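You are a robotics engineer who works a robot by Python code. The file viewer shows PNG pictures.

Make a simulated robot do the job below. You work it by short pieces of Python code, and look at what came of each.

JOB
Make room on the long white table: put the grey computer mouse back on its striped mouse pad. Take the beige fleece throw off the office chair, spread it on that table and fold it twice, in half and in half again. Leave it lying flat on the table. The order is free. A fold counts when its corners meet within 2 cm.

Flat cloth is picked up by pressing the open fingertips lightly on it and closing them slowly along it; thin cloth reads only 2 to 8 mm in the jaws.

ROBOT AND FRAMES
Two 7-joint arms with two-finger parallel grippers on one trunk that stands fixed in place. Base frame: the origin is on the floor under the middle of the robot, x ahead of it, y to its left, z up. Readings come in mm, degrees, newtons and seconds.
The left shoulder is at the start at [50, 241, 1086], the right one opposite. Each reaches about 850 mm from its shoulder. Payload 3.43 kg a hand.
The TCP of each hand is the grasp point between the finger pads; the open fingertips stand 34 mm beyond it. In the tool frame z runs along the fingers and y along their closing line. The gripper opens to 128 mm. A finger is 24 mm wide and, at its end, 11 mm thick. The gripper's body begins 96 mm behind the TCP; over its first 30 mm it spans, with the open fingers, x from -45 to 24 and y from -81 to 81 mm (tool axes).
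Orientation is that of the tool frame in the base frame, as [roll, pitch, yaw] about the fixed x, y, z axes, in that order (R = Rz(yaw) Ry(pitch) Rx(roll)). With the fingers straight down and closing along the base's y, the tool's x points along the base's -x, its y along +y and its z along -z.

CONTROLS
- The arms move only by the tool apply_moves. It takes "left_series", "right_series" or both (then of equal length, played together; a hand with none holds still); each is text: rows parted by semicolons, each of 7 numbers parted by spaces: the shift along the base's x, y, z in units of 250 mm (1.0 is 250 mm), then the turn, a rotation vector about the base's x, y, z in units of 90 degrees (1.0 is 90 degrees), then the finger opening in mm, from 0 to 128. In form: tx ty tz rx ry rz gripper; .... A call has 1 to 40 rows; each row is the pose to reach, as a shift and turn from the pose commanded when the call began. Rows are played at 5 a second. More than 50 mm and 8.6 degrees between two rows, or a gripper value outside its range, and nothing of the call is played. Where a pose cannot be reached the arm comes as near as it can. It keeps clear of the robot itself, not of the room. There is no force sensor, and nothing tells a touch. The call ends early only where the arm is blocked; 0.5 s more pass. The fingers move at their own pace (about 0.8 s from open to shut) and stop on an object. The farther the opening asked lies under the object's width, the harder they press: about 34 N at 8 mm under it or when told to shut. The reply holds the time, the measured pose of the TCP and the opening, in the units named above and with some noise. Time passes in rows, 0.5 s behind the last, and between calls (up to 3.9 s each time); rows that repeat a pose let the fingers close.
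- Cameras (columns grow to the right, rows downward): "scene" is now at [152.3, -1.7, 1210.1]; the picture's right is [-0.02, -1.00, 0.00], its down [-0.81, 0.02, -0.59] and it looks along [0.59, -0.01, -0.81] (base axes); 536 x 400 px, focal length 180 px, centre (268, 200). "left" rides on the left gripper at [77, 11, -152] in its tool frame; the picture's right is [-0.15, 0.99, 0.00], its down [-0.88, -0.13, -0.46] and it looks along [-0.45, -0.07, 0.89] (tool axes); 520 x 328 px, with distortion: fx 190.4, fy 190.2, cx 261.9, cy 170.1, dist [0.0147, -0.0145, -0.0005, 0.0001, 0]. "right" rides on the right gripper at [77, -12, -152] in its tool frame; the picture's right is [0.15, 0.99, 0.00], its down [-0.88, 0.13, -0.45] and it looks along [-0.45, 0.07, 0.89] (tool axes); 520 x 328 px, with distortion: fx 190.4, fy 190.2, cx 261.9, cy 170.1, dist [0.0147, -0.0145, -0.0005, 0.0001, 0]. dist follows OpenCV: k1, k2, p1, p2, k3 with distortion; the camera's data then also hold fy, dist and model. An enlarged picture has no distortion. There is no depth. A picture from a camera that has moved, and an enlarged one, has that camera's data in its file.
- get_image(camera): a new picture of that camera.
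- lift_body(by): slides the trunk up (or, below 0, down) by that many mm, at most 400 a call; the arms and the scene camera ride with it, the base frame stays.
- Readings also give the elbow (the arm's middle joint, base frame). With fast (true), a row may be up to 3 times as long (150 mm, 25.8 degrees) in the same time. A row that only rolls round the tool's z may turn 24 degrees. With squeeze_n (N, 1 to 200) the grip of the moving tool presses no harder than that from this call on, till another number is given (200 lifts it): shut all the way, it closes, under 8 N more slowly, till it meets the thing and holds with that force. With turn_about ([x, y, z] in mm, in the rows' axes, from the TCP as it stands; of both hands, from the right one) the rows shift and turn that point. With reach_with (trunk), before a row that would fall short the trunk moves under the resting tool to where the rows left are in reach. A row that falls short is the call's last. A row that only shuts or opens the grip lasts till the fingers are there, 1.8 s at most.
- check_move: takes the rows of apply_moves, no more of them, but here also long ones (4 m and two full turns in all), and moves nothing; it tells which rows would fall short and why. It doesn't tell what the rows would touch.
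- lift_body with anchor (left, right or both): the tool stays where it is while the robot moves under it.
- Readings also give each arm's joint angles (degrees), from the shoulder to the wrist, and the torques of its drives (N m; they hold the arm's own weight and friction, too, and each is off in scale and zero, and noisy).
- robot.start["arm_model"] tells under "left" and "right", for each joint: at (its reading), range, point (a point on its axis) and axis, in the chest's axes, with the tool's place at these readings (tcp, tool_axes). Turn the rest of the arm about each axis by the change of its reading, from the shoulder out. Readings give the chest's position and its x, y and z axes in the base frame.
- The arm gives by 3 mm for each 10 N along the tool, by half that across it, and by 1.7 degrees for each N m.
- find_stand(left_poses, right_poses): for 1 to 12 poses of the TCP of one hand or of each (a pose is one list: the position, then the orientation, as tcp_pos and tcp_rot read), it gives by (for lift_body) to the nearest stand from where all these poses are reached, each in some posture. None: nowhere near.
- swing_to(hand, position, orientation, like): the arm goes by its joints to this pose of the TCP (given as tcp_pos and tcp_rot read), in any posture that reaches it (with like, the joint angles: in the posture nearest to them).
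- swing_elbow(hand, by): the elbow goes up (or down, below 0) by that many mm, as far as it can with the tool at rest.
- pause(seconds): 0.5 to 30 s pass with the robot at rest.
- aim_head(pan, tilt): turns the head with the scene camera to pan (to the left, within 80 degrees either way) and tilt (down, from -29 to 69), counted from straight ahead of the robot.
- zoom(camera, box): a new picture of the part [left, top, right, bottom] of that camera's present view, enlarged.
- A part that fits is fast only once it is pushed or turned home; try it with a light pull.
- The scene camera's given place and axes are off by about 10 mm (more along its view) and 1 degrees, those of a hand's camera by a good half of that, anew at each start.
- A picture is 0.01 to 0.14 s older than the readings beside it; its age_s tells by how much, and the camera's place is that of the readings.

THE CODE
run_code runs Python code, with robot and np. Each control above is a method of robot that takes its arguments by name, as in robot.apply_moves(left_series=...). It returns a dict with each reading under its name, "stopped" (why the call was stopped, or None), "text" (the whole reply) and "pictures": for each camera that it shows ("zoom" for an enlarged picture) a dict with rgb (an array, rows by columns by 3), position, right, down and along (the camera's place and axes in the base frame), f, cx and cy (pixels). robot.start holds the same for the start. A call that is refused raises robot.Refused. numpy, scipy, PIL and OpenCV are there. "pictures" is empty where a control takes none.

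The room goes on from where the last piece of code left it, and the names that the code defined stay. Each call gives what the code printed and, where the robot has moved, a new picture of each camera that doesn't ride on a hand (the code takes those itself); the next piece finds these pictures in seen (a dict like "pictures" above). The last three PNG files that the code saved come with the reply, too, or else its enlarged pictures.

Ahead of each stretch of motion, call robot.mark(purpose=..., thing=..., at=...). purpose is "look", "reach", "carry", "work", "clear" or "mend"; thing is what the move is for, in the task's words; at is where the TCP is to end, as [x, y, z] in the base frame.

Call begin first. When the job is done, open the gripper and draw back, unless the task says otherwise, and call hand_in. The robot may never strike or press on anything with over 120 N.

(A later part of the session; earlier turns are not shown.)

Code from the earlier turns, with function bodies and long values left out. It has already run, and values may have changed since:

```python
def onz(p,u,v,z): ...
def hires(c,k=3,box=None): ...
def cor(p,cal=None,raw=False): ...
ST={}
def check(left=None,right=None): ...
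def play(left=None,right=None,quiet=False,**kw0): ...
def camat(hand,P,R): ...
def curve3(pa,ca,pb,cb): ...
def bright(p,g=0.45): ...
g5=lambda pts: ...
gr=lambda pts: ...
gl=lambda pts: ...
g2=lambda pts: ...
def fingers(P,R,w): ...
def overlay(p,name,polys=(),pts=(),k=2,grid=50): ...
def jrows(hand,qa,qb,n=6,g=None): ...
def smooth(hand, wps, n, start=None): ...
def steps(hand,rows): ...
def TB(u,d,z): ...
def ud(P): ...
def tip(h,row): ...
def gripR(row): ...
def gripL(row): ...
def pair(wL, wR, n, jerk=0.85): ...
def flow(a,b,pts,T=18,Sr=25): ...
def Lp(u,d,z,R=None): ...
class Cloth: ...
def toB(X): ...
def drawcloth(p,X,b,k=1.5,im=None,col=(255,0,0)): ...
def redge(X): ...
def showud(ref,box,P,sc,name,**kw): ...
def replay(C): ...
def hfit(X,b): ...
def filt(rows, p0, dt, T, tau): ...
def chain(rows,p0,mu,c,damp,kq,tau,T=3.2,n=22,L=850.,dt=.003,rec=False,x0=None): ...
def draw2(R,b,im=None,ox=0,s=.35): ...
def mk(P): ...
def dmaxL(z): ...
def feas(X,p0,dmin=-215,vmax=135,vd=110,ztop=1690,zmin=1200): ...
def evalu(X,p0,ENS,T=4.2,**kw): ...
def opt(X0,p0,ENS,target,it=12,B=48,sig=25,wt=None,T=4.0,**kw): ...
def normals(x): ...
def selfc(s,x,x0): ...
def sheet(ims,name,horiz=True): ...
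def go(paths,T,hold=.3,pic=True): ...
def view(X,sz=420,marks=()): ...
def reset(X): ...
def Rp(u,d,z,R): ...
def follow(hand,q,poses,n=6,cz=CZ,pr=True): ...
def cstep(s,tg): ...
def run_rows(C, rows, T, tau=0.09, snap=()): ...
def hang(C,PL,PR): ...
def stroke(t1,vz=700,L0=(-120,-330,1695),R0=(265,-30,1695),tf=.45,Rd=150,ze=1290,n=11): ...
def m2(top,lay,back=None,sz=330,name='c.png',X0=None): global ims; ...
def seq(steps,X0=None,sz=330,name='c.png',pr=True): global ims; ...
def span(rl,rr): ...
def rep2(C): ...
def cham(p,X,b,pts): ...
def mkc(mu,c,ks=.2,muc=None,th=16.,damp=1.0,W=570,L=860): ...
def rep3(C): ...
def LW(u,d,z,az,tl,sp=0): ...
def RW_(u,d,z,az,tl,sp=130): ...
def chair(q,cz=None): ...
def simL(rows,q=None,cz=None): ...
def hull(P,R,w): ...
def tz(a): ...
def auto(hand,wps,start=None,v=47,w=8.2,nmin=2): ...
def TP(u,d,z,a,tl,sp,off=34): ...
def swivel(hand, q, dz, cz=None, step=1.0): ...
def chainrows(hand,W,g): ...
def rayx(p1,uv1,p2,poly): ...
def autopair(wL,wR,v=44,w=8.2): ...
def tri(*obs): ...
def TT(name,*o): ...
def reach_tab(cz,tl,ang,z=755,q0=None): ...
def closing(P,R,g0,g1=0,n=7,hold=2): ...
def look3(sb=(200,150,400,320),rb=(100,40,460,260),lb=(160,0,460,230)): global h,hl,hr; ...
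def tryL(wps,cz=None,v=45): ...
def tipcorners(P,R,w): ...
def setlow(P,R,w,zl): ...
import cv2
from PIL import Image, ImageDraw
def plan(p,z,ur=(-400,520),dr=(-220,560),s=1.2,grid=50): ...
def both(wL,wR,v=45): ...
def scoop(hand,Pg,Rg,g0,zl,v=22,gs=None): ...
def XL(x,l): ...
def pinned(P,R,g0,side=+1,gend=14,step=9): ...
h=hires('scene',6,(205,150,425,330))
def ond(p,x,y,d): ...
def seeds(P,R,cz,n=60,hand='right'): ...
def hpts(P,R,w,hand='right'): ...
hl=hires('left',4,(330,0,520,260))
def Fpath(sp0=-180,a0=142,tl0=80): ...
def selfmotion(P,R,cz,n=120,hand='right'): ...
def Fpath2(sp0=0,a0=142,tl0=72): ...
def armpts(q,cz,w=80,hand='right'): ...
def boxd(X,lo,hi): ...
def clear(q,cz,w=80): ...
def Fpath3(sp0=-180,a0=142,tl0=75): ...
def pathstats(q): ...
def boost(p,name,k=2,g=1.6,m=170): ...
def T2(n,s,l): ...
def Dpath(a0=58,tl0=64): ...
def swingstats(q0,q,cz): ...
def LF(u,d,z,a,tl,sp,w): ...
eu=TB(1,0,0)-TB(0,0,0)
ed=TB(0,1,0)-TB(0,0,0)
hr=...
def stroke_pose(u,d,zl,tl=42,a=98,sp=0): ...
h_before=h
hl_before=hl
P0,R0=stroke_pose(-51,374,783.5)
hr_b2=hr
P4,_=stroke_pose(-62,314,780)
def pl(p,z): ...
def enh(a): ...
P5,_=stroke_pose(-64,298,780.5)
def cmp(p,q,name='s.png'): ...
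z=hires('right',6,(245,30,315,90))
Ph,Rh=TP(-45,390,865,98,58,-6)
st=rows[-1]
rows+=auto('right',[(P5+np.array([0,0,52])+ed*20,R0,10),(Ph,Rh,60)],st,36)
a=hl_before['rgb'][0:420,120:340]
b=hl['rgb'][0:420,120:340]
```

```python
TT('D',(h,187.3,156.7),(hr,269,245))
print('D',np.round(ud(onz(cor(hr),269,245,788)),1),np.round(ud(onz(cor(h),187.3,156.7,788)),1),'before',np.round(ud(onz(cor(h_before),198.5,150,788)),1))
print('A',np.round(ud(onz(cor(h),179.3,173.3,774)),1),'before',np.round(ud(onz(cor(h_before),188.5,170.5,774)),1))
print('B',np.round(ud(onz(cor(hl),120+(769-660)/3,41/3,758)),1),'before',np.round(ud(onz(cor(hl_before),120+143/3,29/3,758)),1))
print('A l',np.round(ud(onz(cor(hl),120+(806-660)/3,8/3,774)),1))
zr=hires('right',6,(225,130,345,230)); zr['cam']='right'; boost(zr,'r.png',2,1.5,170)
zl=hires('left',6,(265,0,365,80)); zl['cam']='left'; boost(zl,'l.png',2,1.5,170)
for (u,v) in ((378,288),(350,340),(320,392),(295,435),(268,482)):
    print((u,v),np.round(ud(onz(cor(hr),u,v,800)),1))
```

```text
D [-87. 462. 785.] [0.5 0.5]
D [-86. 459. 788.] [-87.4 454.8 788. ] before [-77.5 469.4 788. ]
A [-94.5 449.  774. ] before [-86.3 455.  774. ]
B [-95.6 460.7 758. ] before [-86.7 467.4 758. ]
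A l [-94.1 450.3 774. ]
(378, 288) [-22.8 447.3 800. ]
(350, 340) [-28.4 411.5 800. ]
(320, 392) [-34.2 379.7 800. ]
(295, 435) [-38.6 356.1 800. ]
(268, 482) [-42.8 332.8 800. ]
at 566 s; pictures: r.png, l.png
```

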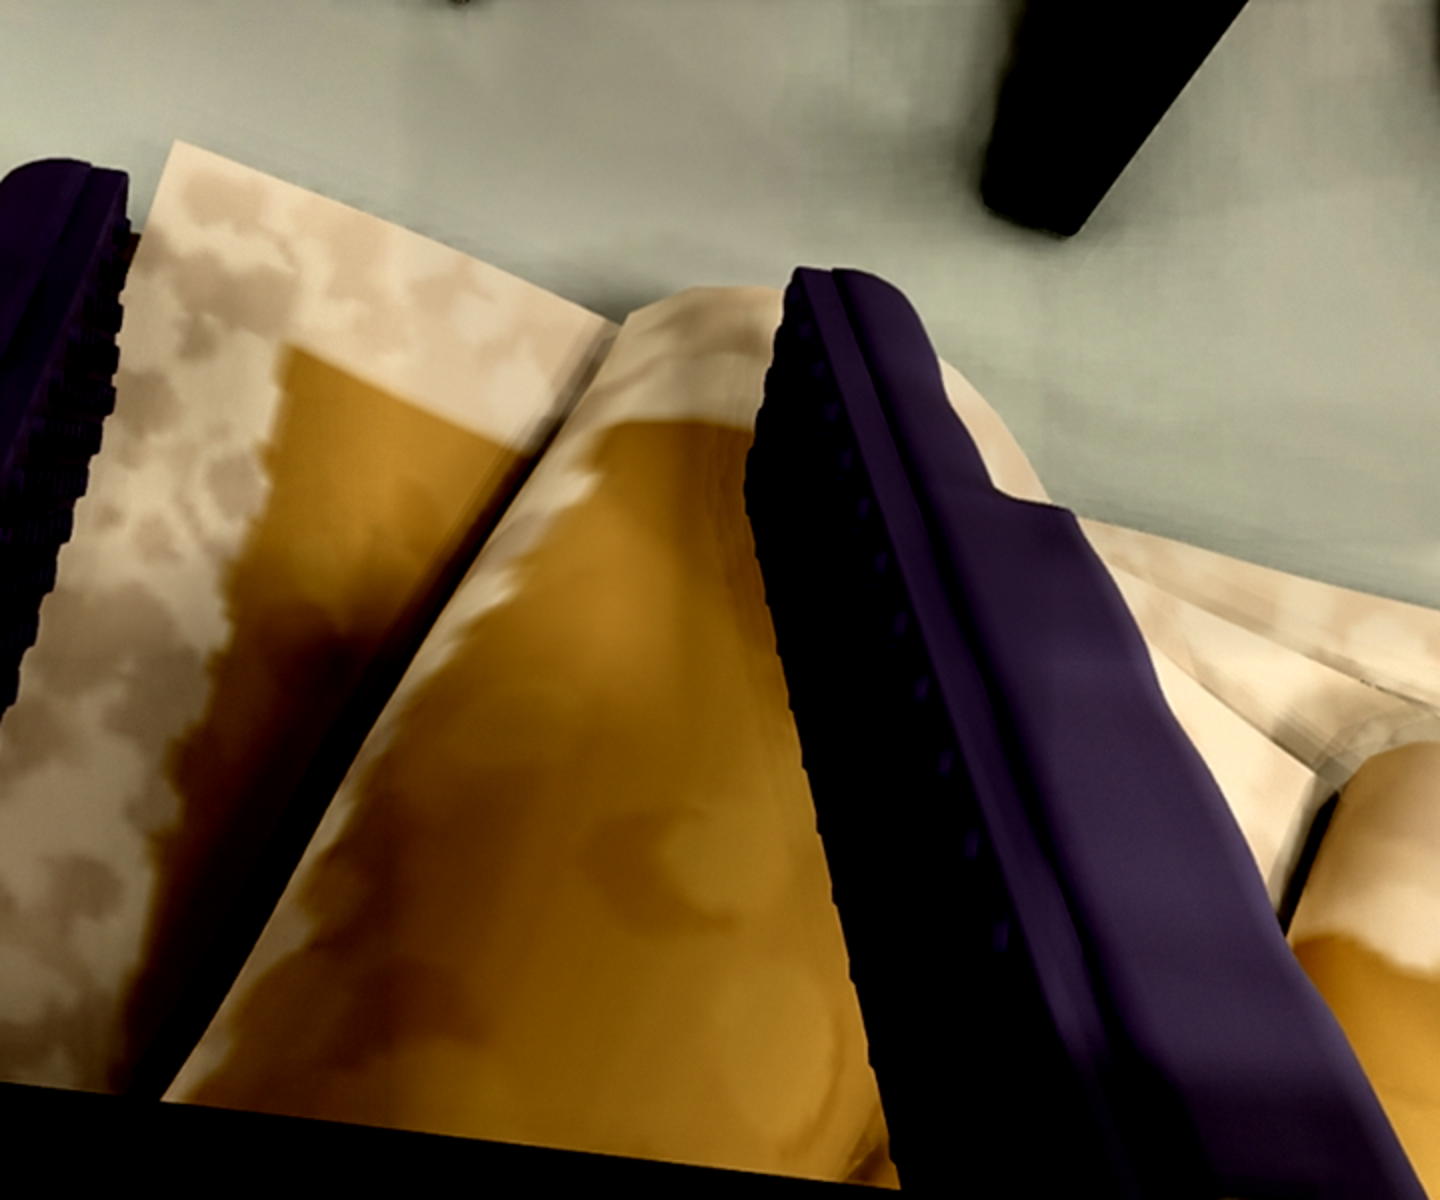

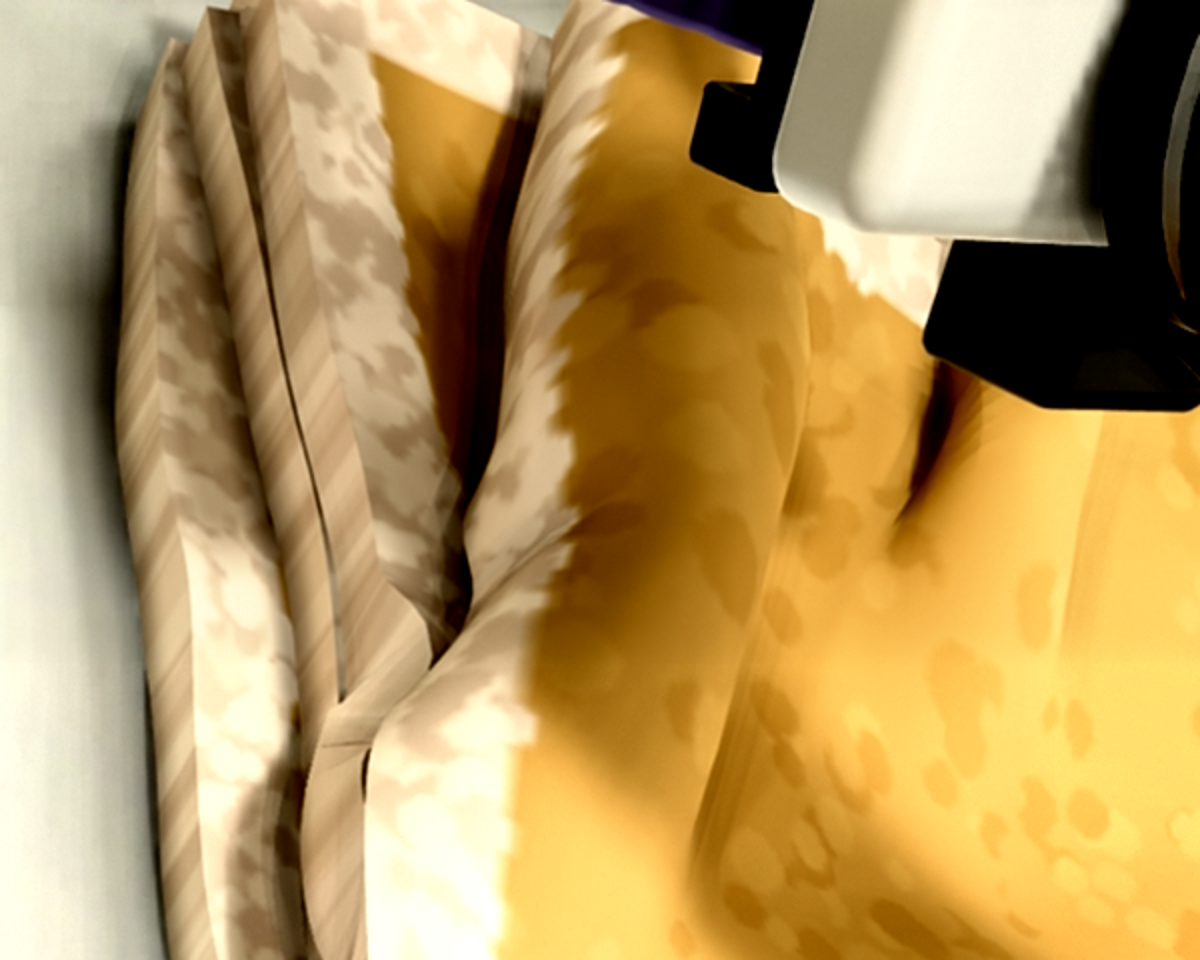

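```python
TT('C hem inner corner',(zr,605/2,425/2),(zl,612/2,22/2))
TT('C hem inner corner',(zr,605/2,425/2),(h,262.7,143.3))
TT('C tip?',(zr,628/2,314/2),(zl,578/2,2/2))
# plane sweep between right and left / scene cameras
def pg(p,z,ur=(-70,130),dr=(320,470),s=2):
    a=np.array(plan(p,z,ur,dr,s,0)); g=cv2.cvtColor(a,cv2.COLOR_RGB2GRAY).astype(np.float32)
    g=np.log(g+5); g=cv2.GaussianBlur(g,(0,0),1.2)-cv2.GaussianBlur(g,(0,0),8); return g
zs=np.arange(780,850,2.)
def sweep(p,q):
    S=[]
    for z in zs:
        a=pg(p,z);b=pg(q,z);G=lambda x:cv2.GaussianBlur(x,(0,0),12)
        S.append(G(a*b)/np.sqrt(G(a*a)*G(b*b)+1e-9))
    return np.array(S)
S=sweep(hl,h)+sweep(hr,hl)+sweep(hr,h)
Z=zs[S.argmax(0)];Q=S.max(0)
for d in (440,420,400,380,360,340):
    print(d,[(u,int(Z[(470-d)*2,(u+70)*2]),round(float(Q[(470-d)*2,(u+70)*2]),1)) for u in range(-40,70,12)])
plan(h,815,(-120,180),(250,500),3,25).save('s.png');plan(hr,815,(-120,180),(250,500),3,25).save('r.png');plan(hl,815,(-120,180),(250,500),3,25).save('l.png')
```

```text
C hem inner corner [-22. 418. 818.] [0.9 0.9]
C hem inner corner [-22. 417. 819.] [0.1 0.1]
C tip? [-21. 443. 805.] [1.1 1.1]
440 [(-40, 786, 0.9), (-28, 792, 0.8), (-16, 798, 0.4), (-4, 830, 0.4), (8, 806, 0.3), (20, 816, 0.4), (32, 790, 0.3), (44, 788, 0.3), (56, 848, 0.4), (68, 780, 0.6)]
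420 [(-40, 790, 1.4), (-28, 794, 1.6), (-16, 820, 1.3), (-4, 832, 0.9), (8, 832, 0.6), (20, 834, 0.5), (32, 818, 0.4), (44, 780, 0.8), (56, 824, 0.6), (68, 802, 1.2)]
400 [(-40, 792, 1.1), (-28, 794, 1.0), (-16, 818, 0.7), (-4, 848, 0.5), (8, 822, 0.6), (20, 838, 0.4), (32, 800, 0.3), (44, 802, 1.3), (56, 802, 0.7), (68, 800, 1.4)]
380 [(-40, 792, 0.6), (-28, 816, 0.3), (-16, 814, 0.6), (-4, 818, 0.3), (8, 784, 0.3), (20, 794, 0.9), (32, 802, 0.7), (44, 802, 0.8), (56, 792, 0.4), (68, 846, 0.3)]
360 [(-40, 800, 0.7), (-28, 828, 0.6), (-16, 828, 1.0), (-4, 828, 0.9), (8, 826, 0.2), (20, 790, 0.4), (32, 834, 0.5), (44, 820, 0.8), (56, 798, 0.6), (68, 800, 1.1)]
340 [(-40, 802, 0.7), (-28, 826, 0.9), (-16, 828, 1.3), (-4, 830, 1.2), (8, 828, 0.4), (20, 802, 0.3), (32, 802, 0.6), (44, 798, 1.0), (56, 796, 0.8), (68, 798, 0.7)]
at 566 s; pictures: s.png, r.png, l.png
```

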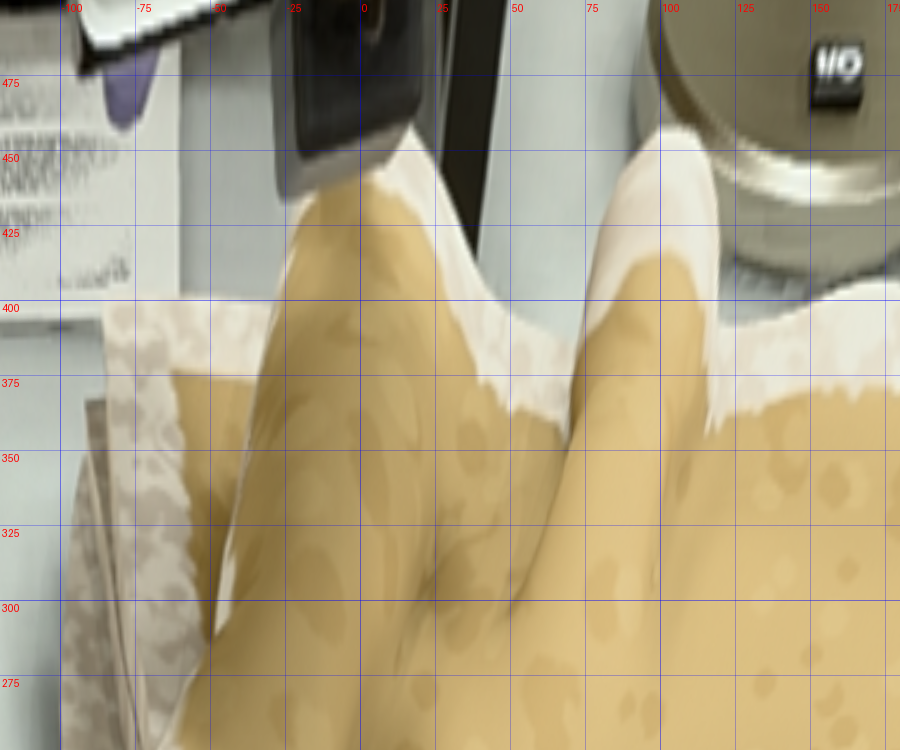

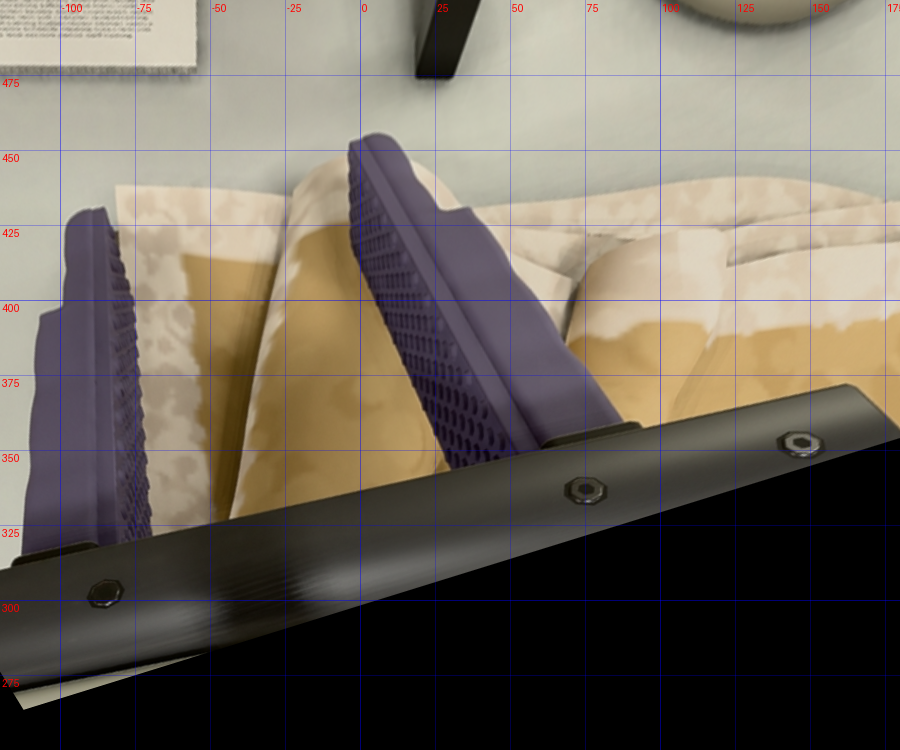

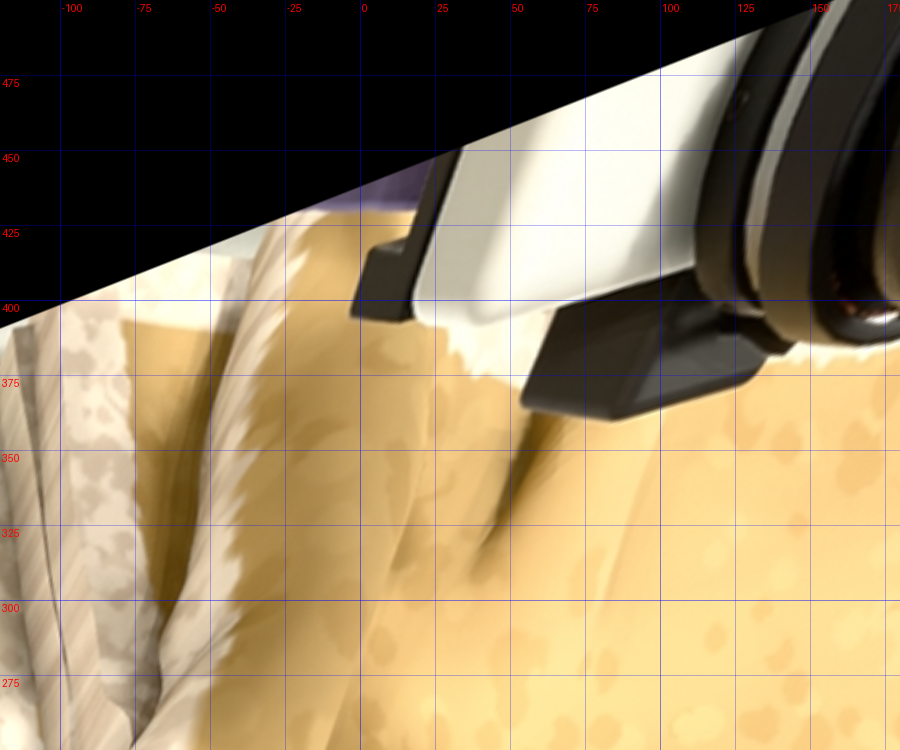

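```python
g0=58
Pg,Rg=TP(-9,410,810,88,57,-2); Pg=setlow(Pg,Rg,g0,797)
tc=np.array([ud(p) for p in tipcorners(Pg,Rg,g0)]); print(np.round(tc))
print('y axis in table', np.round([Rg[:,1]@eu,Rg[:,1]@ed,Rg[2,1]],2))
Pa=Pg+np.array([0,0,45])-ed*6
rows=auto('right',[(Pa,Rg,g0),(Pg,Rg,g0)],None,26)
cl=[]
for g in (49,40,31,22,14,0,0):
    f=(g0-max(g,14))/(g0-14); cl.append((Pg-eu*10*f,Rg,float(g)))
Pl,Rl=TP(-40,418,840,97,59,-4)
up=auto('right',[(cl[-1][0]+np.array([0,0,22])-eu*3,Rg,0),(Pl,Rl,0)],cl[-1],14)
print(len(rows),len(up),check(right=rows+cl+up)['text'][:600])
overlay(h,'s.png',fingers(Pg,Rg,g0),(),1,0)
overlay(hl,'l.png',fingers(Pg,Rg,g0),(),1,0)
overlay(hr,'r.png',fingers(Pg,Rg,g0),(),1,0)
```

```text
[[-38. 404. 797.]
 [-49. 404. 797.]
 [ 20. 403. 799.]
 [ 31. 403. 799.]
 [-38. 417. 817.]
 [-49. 417. 817.]
 [ 20. 416. 819.]
 [ 31. 416. 819.]]
y axis in table [ 1.   -0.02  0.03]
check 19 : every row is in reach
6 6 every row is in reach
at 566 s; pictures: scene, s.png, l.png, r.png
```

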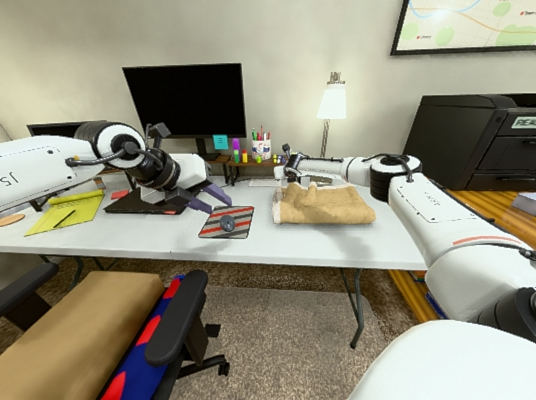

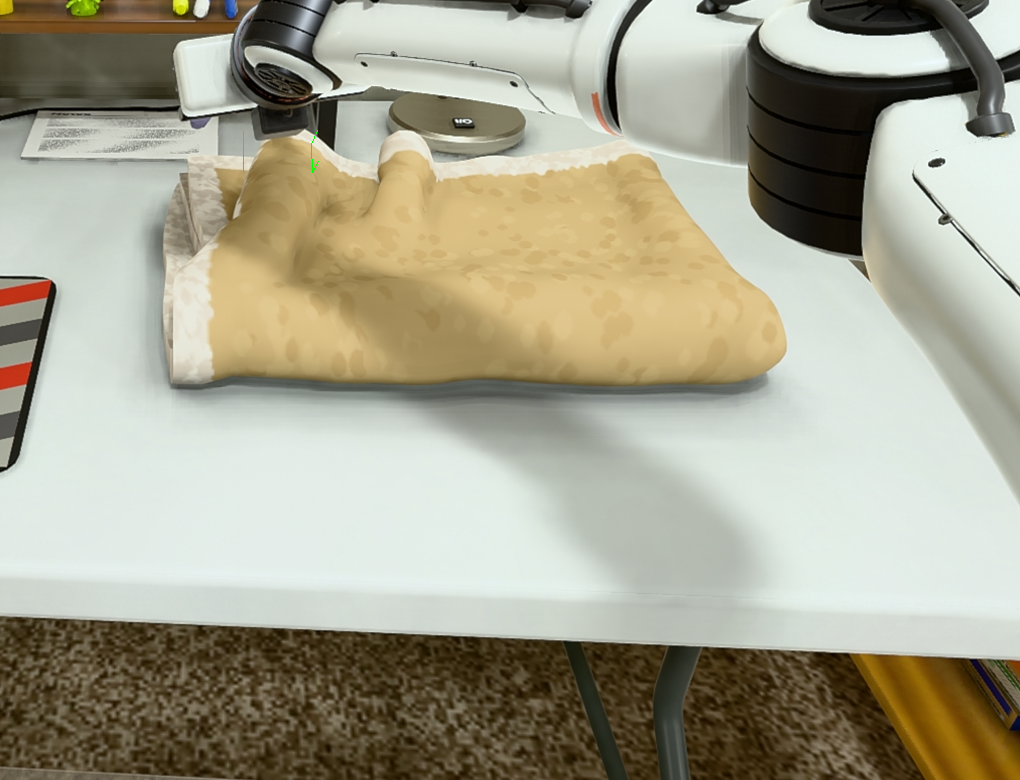

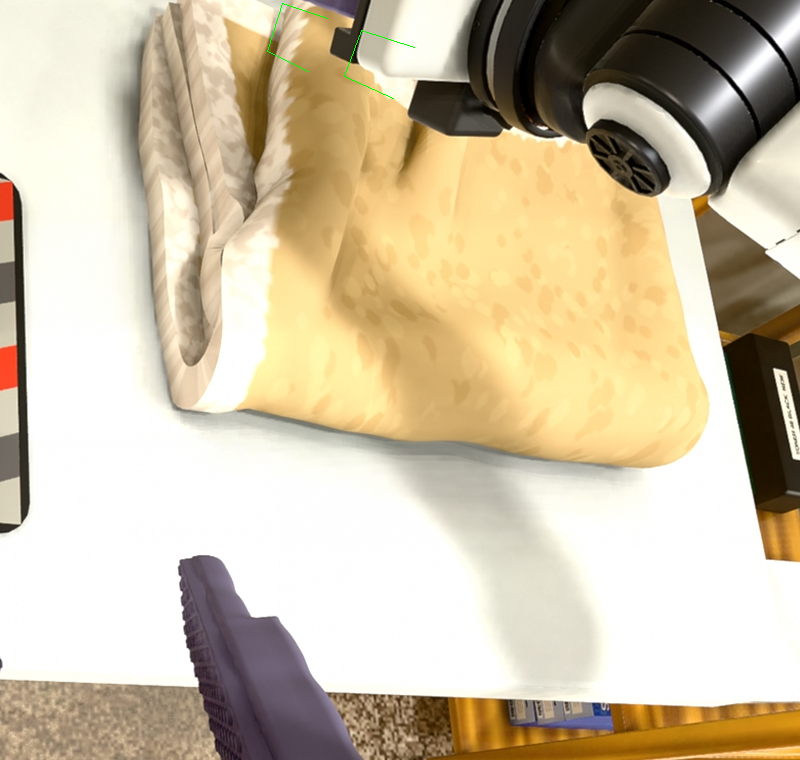

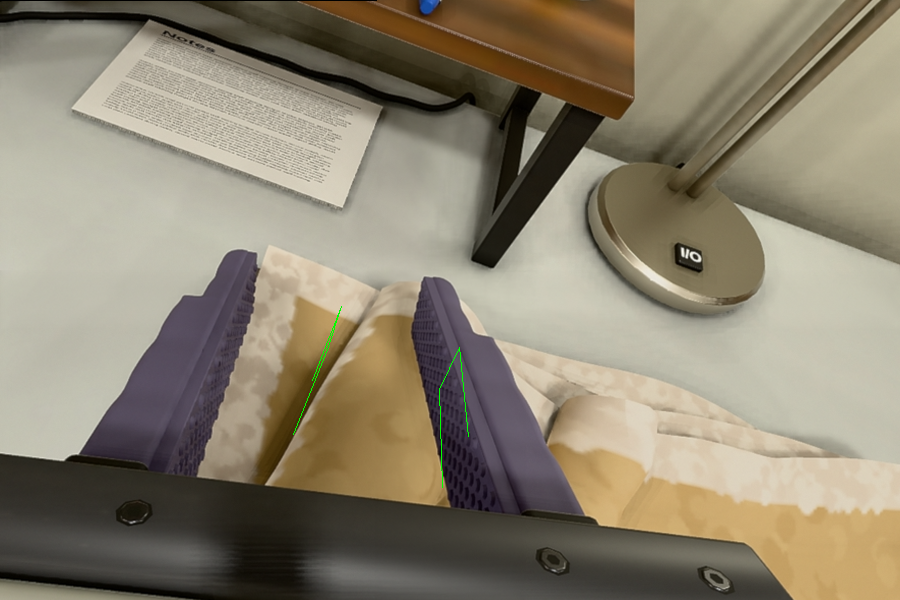

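```python
robot.mark(purpose='reach',thing='beige fleece throw',at=[float(x) for x in cl[-1][0]])
play(right=rows+cl)
if ST['right']['w']>1.0:
    robot.mark(purpose='work',thing='beige fleece throw',at=[float(x) for x in Pl])
    play(right=up)
look3((245,160,415,290),(150,60,450,260),(240,0,440,190))
```

```text
right [ 695.2 -668.   825.7] [177.1 -57.1 -43.4] w 13.6 q [  87.   47. -108.   38.   50.  -39. -112.] el [ 274. -453. 1023.]
chest 1038.9 t 569.4
right [ 712.8 -661.5  856.5] [174.2 -58.8 -31. ] w 13.0 q [  90.   49. -109.   40.   56.  -31. -125.] el [ 263. -466. 1032.]
chest 1042.5 t 571.6
at 572 s; pictures: scene, r.png, s.png, l.png
```

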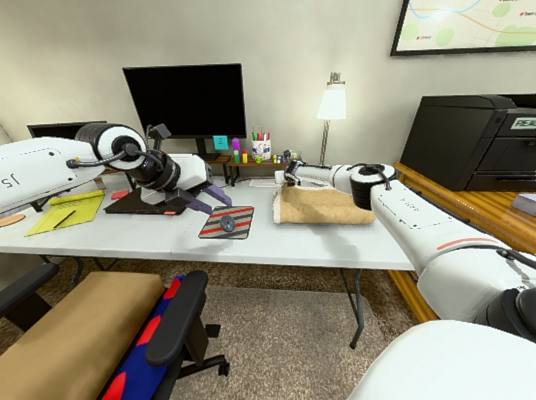

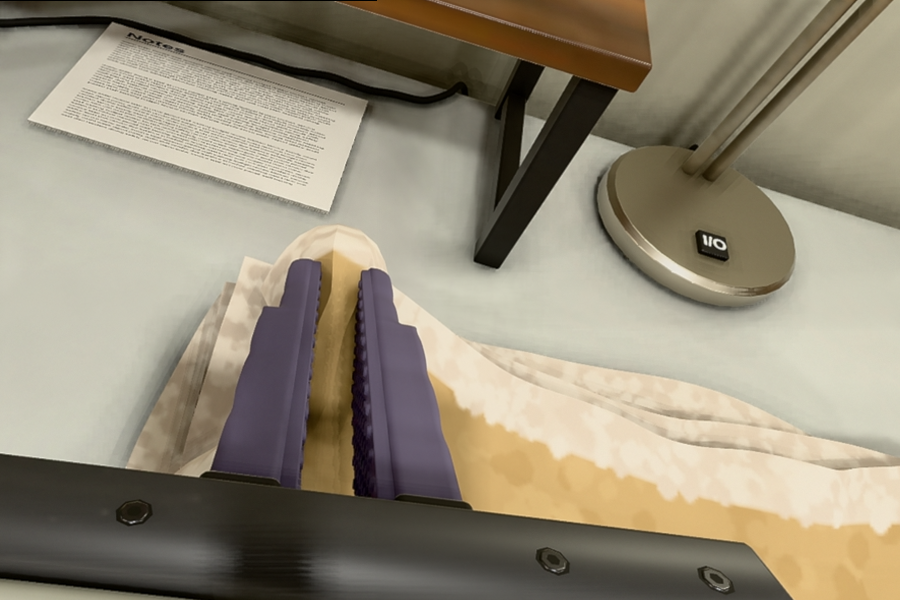

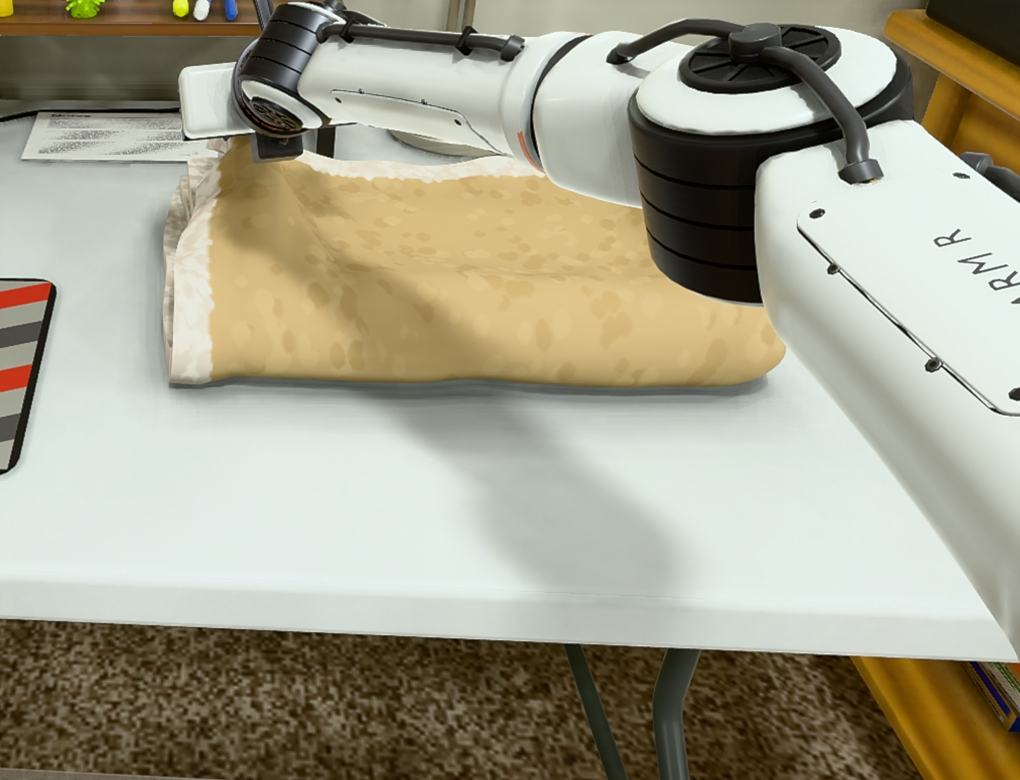

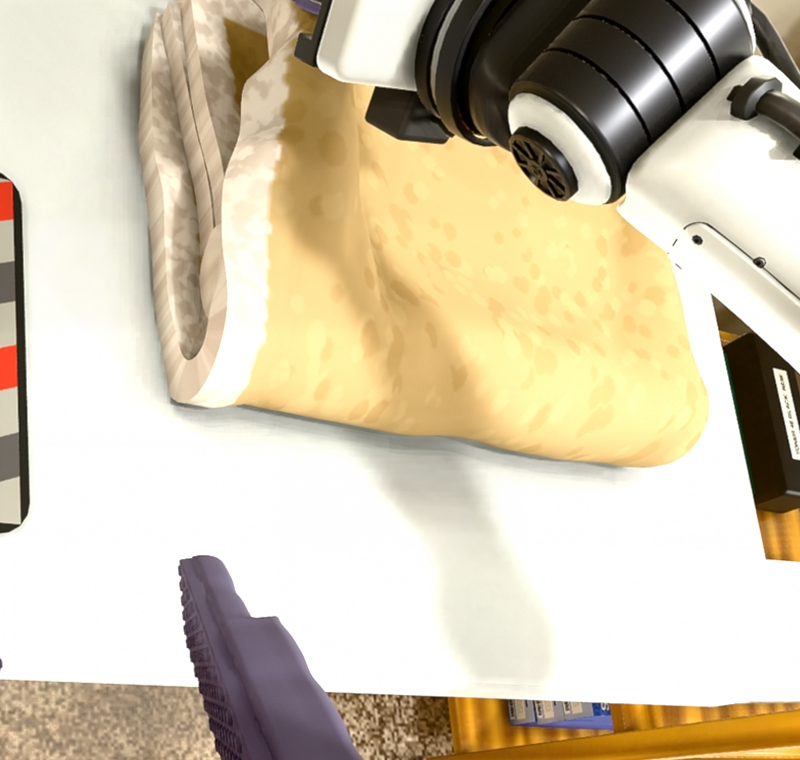

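```python
zr=hires('right',6,(215,125,315,225)); zr['cam']='right'; boost(zr,'r.png',2,1.5,170)
zl=hires('left',6,(265,0,345,60)); zl['cam']='left'; boost(zl,'l.png',2,1.5,170)
zs_=hires('scene',6,(265,172,305,206)); zs_['cam']='scene'; boost(zs_,'s.png',5,1.5,170)
for (u,v) in ((480,348),(560,395),(620,420),(700,450),(780,465),(860,468)):
    print((u,v),np.round(ud(onz(cor(hr),u,v,803)),1))
print('D',np.round(ud(onz(cor(hr),244,256,788)),1),'A',np.round(ud(onz(cor(hr),226,282,774)),1))
```

```text
(480, 348) [ 27.7 435.  803. ]
(560, 395) [ 64.9 423.4 803. ]
(620, 420) [ 91.9 420.  803. ]
(700, 450) [127.6 417.1 803. ]
(780, 465) [164.4 421.4 803. ]
(860, 468) [203.7 432.  803. ]
D [-87.8 457.5 788. ] A [-94.  449.5 774. ]
at 572 s; pictures: r.png, l.png, s.png
```

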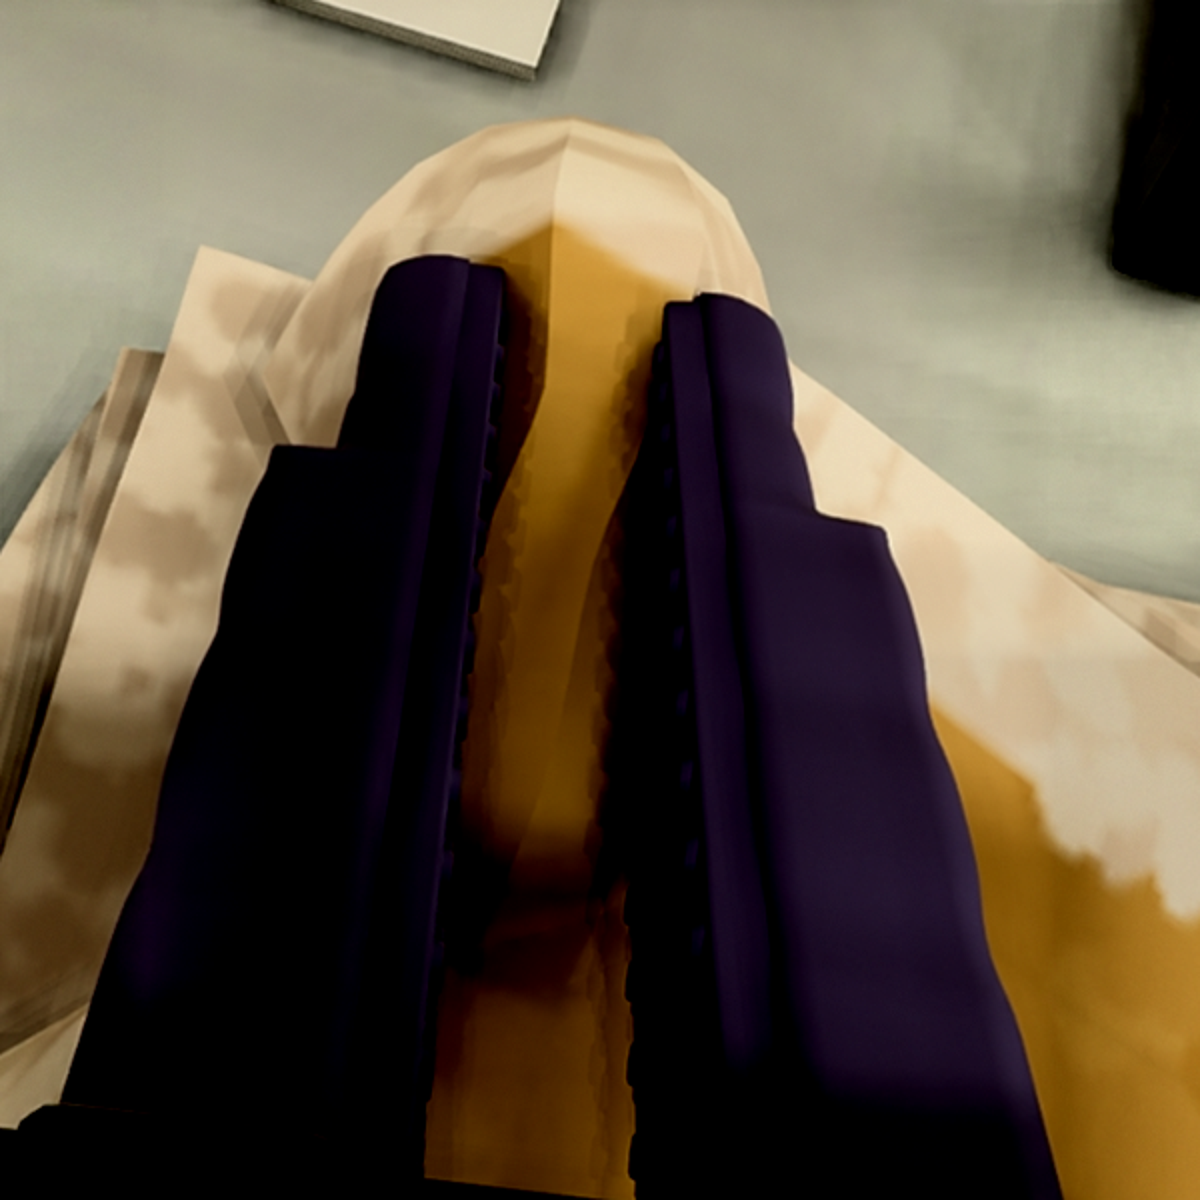

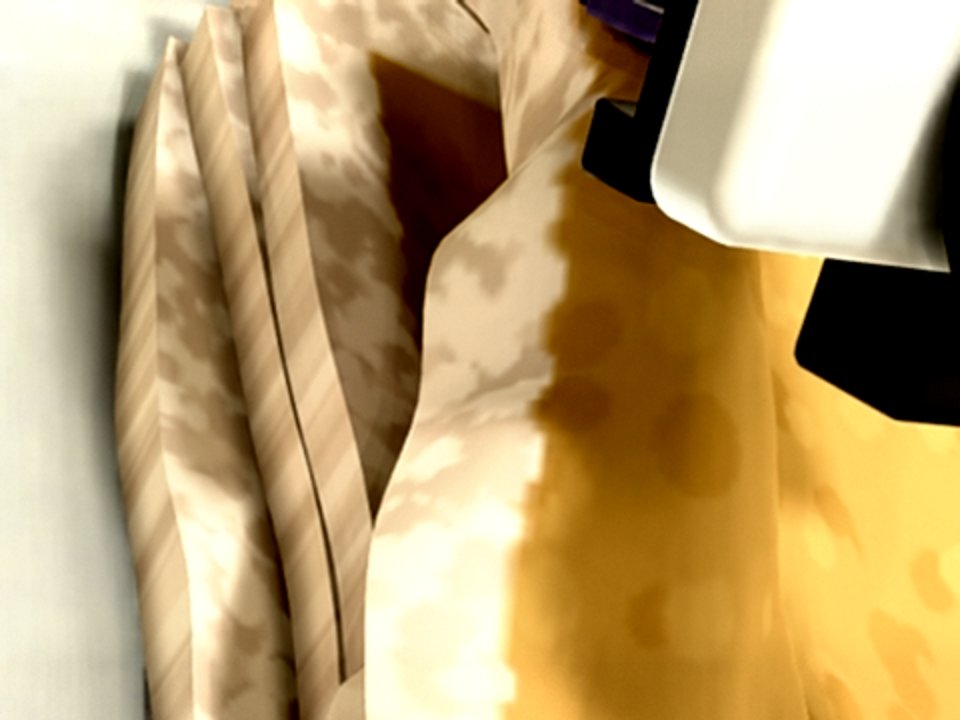

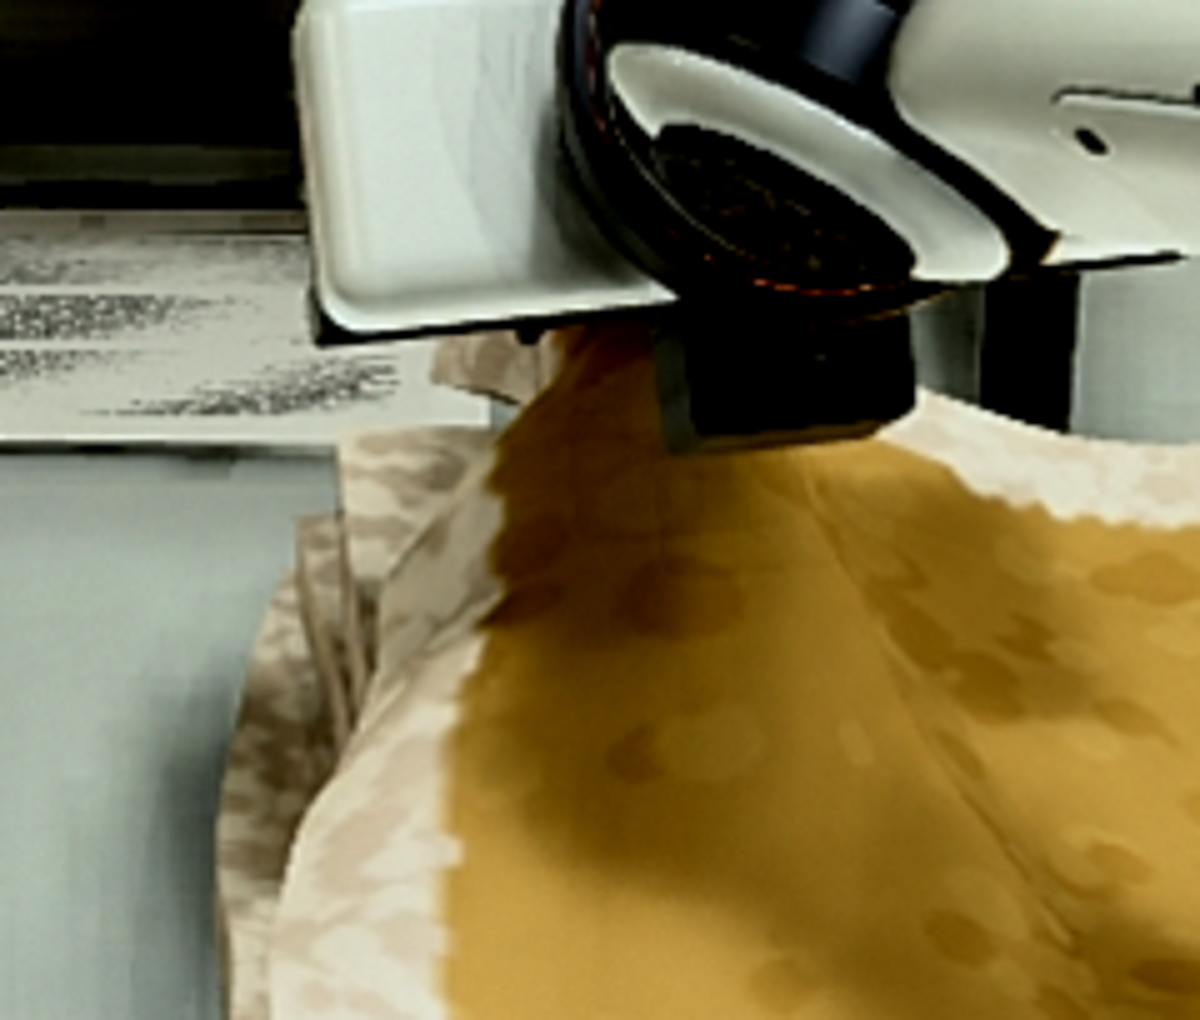

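```python
TT('C tip',(zr,262/2,375/2),(zs_,432/5,380/5))
TT('D tip',(zr,202/2,245/2),(zs_,337/5,432/5))
TT('A tip',(zr,122/2,348/2),(zs_,298/5,519/5))
TT('A tip',(zr,122/2,348/2),(zl,205/2,8/2))
# hem ridge in the jaws
for z in (835,845,855):
    print(z,'top',np.round(ud(onz(cor(zr),570/2,120/2,z))),'hem inner',np.round(ud(onz(cor(zr),555/2,218/2,z))))
for z in (810,820,830):
    print(z,'right flank',np.round(ud(onz(cor(zr),800/2,365/2,z))),np.round(ud(onz(cor(zr),1050/2,562/2,z))), 'scene',np.round(ud(onz(cor(zs_),920/5,388/5,z))),np.round(ud(onz(cor(zs_),1075/5,432/5,z))))
print(np.round([ud(p) for p in tipcorners(ST['right']['P'],ST['right']['R'],13)]))
```

```text
C tip [-70. 425. 813.] [0.4 0.4]
D tip [-87. 459. 787.] [0.1 0.1]
A tip [-94. 450. 773.] [0.2 0.2]
A tip [-94. 450. 774.] [0.2 0.2]
835 top [-47. 451. 835.] hem inner [-46. 438. 835.]
845 top [-47. 442. 845.] hem inner [-45. 429. 845.]
855 top [-46. 432. 855.] hem inner [-45. 421. 855.]
810 right flank [-16. 449. 810.] [ 15. 433. 810.] scene [ 15. 429. 810.] [ 40. 412. 810.]
820 right flank [-17. 441. 820.] [ 12. 426. 820.] scene [ 13. 408. 820.] [ 38. 391. 820.]
830 right flank [-18. 433. 830.] [  9. 419. 830.] scene [ 11. 386. 830.] [ 35. 370. 830.]
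[[-45. 411. 828.]
 [-56. 409. 828.]
 [-32. 413. 829.]
 [-21. 414. 830.]
 [-48. 423. 849.]
 [-59. 421. 848.]
 [-35. 425. 850.]
 [-24. 426. 850.]]
at 572 s; pictures: none, as the robot has not moved
```

```python
Pr,Rr=TP(-40,421,832,97,59,-4)
rows=[((Pl+Pr)/2,Rr,0),(Pr,Rr,0)]
for k,g in enumerate((18,26,36,48,60,70)):
    rows.append((Pr-Rr[:,1]*(g-13)/2*0.85+np.array([0,0,1.0*k]),Rr,float(g)))
Pe,Re=TP(-45,385,885,98,56,-6)
rel=rows
out=auto('right',[(rows[-1][0]+np.array([0,0,28])-ed*6,Rr,72),(Pe,Re,72)],rows[-1],22)
print(len(out),check(right=rel+out)['text'][:100])
robot.mark(purpose='work',thing='beige fleece throw',at=[float(x) for x in Pr])
play(right=rel)
robot.mark(purpose='clear',thing='beige fleece throw',at=[float(x) for x in Pe])
play(right=out)
look3((245,160,415,290),(150,60,450,260),(240,0,440,190))
```

```text
check 14 : every row is in reach
6 every row is in reach
right [ 728.7 -643.   852.1] [173.6 -58.8 -30.4] w 70.4 q [  89.   45. -108.   36.   57.  -32. -125.] el [ 285. -448. 1031.]
chest 1042.5 t 573.6
right [ 691.7 -635.4  902.3] [171.2 -55.7 -26.5] w 72.5 q [  98.   56. -108.   56.   55.  -43. -128.] el [ 236. -490. 1065.]
chest 1042.5 t 575.6
at 576 s; pictures: scene, r.png, s.png, l.png
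```

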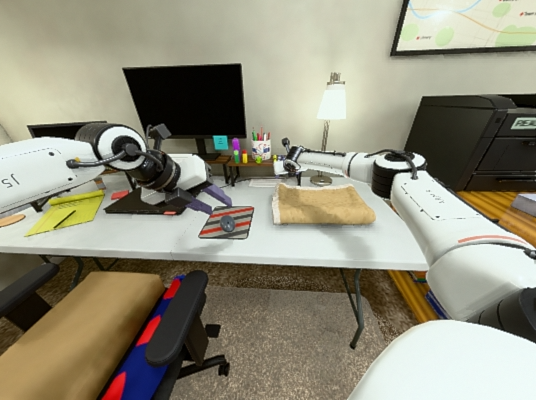

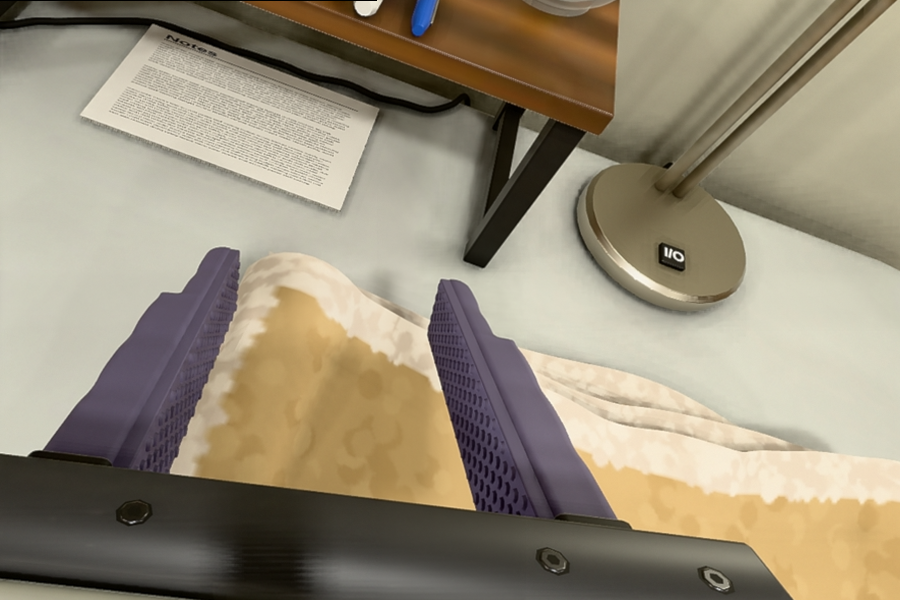

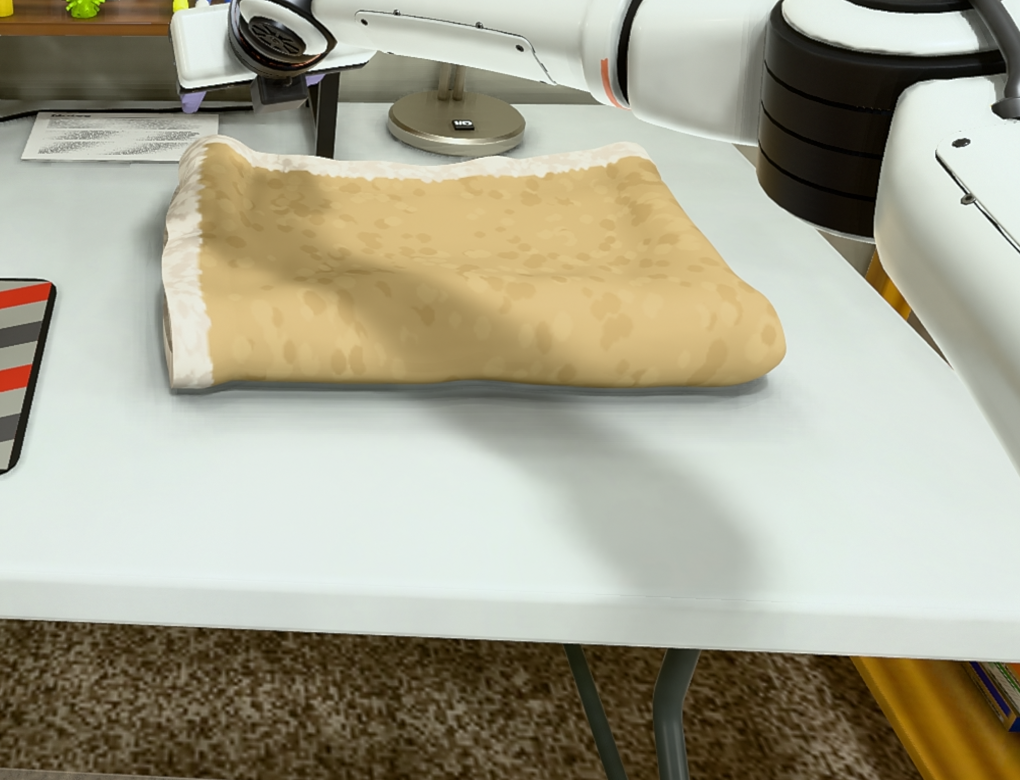

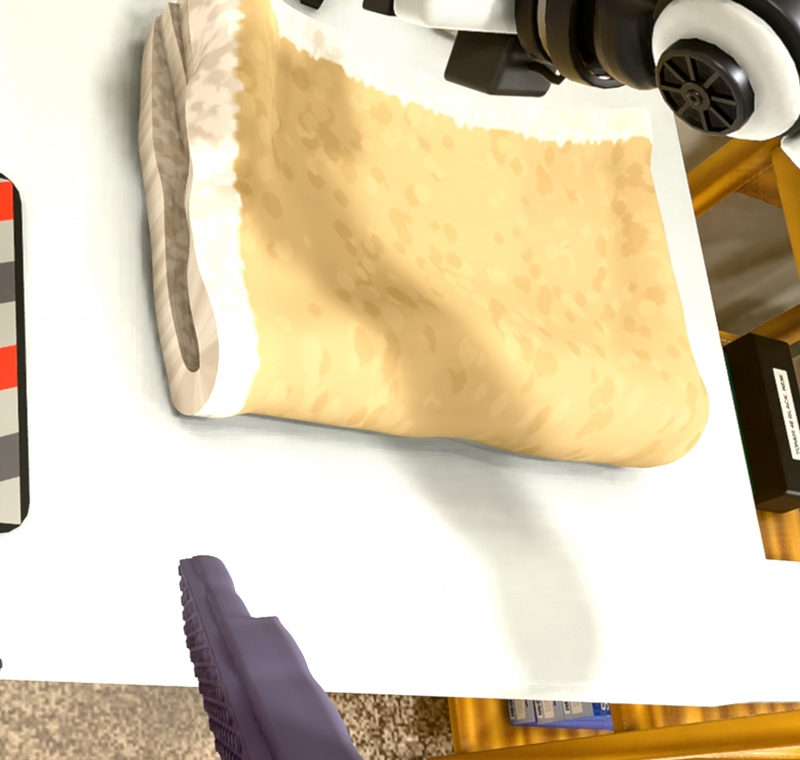

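```python
zr=hires('right',6,(205,125,305,225)); zr['cam']='right'; boost(zr,'r.png',2,1.5,170)
zl=hires('left',6,(265,0,345,60)); zl['cam']='left'; boost(zl,'l.png',2,1.5,170)
zs_=hires('scene',6,(265,172,305,206)); zs_['cam']='scene'; boost(zs_,'s.png',5,1.5,170)
```

```text
at 576 s; pictures: r.png, l.png, s.png
```

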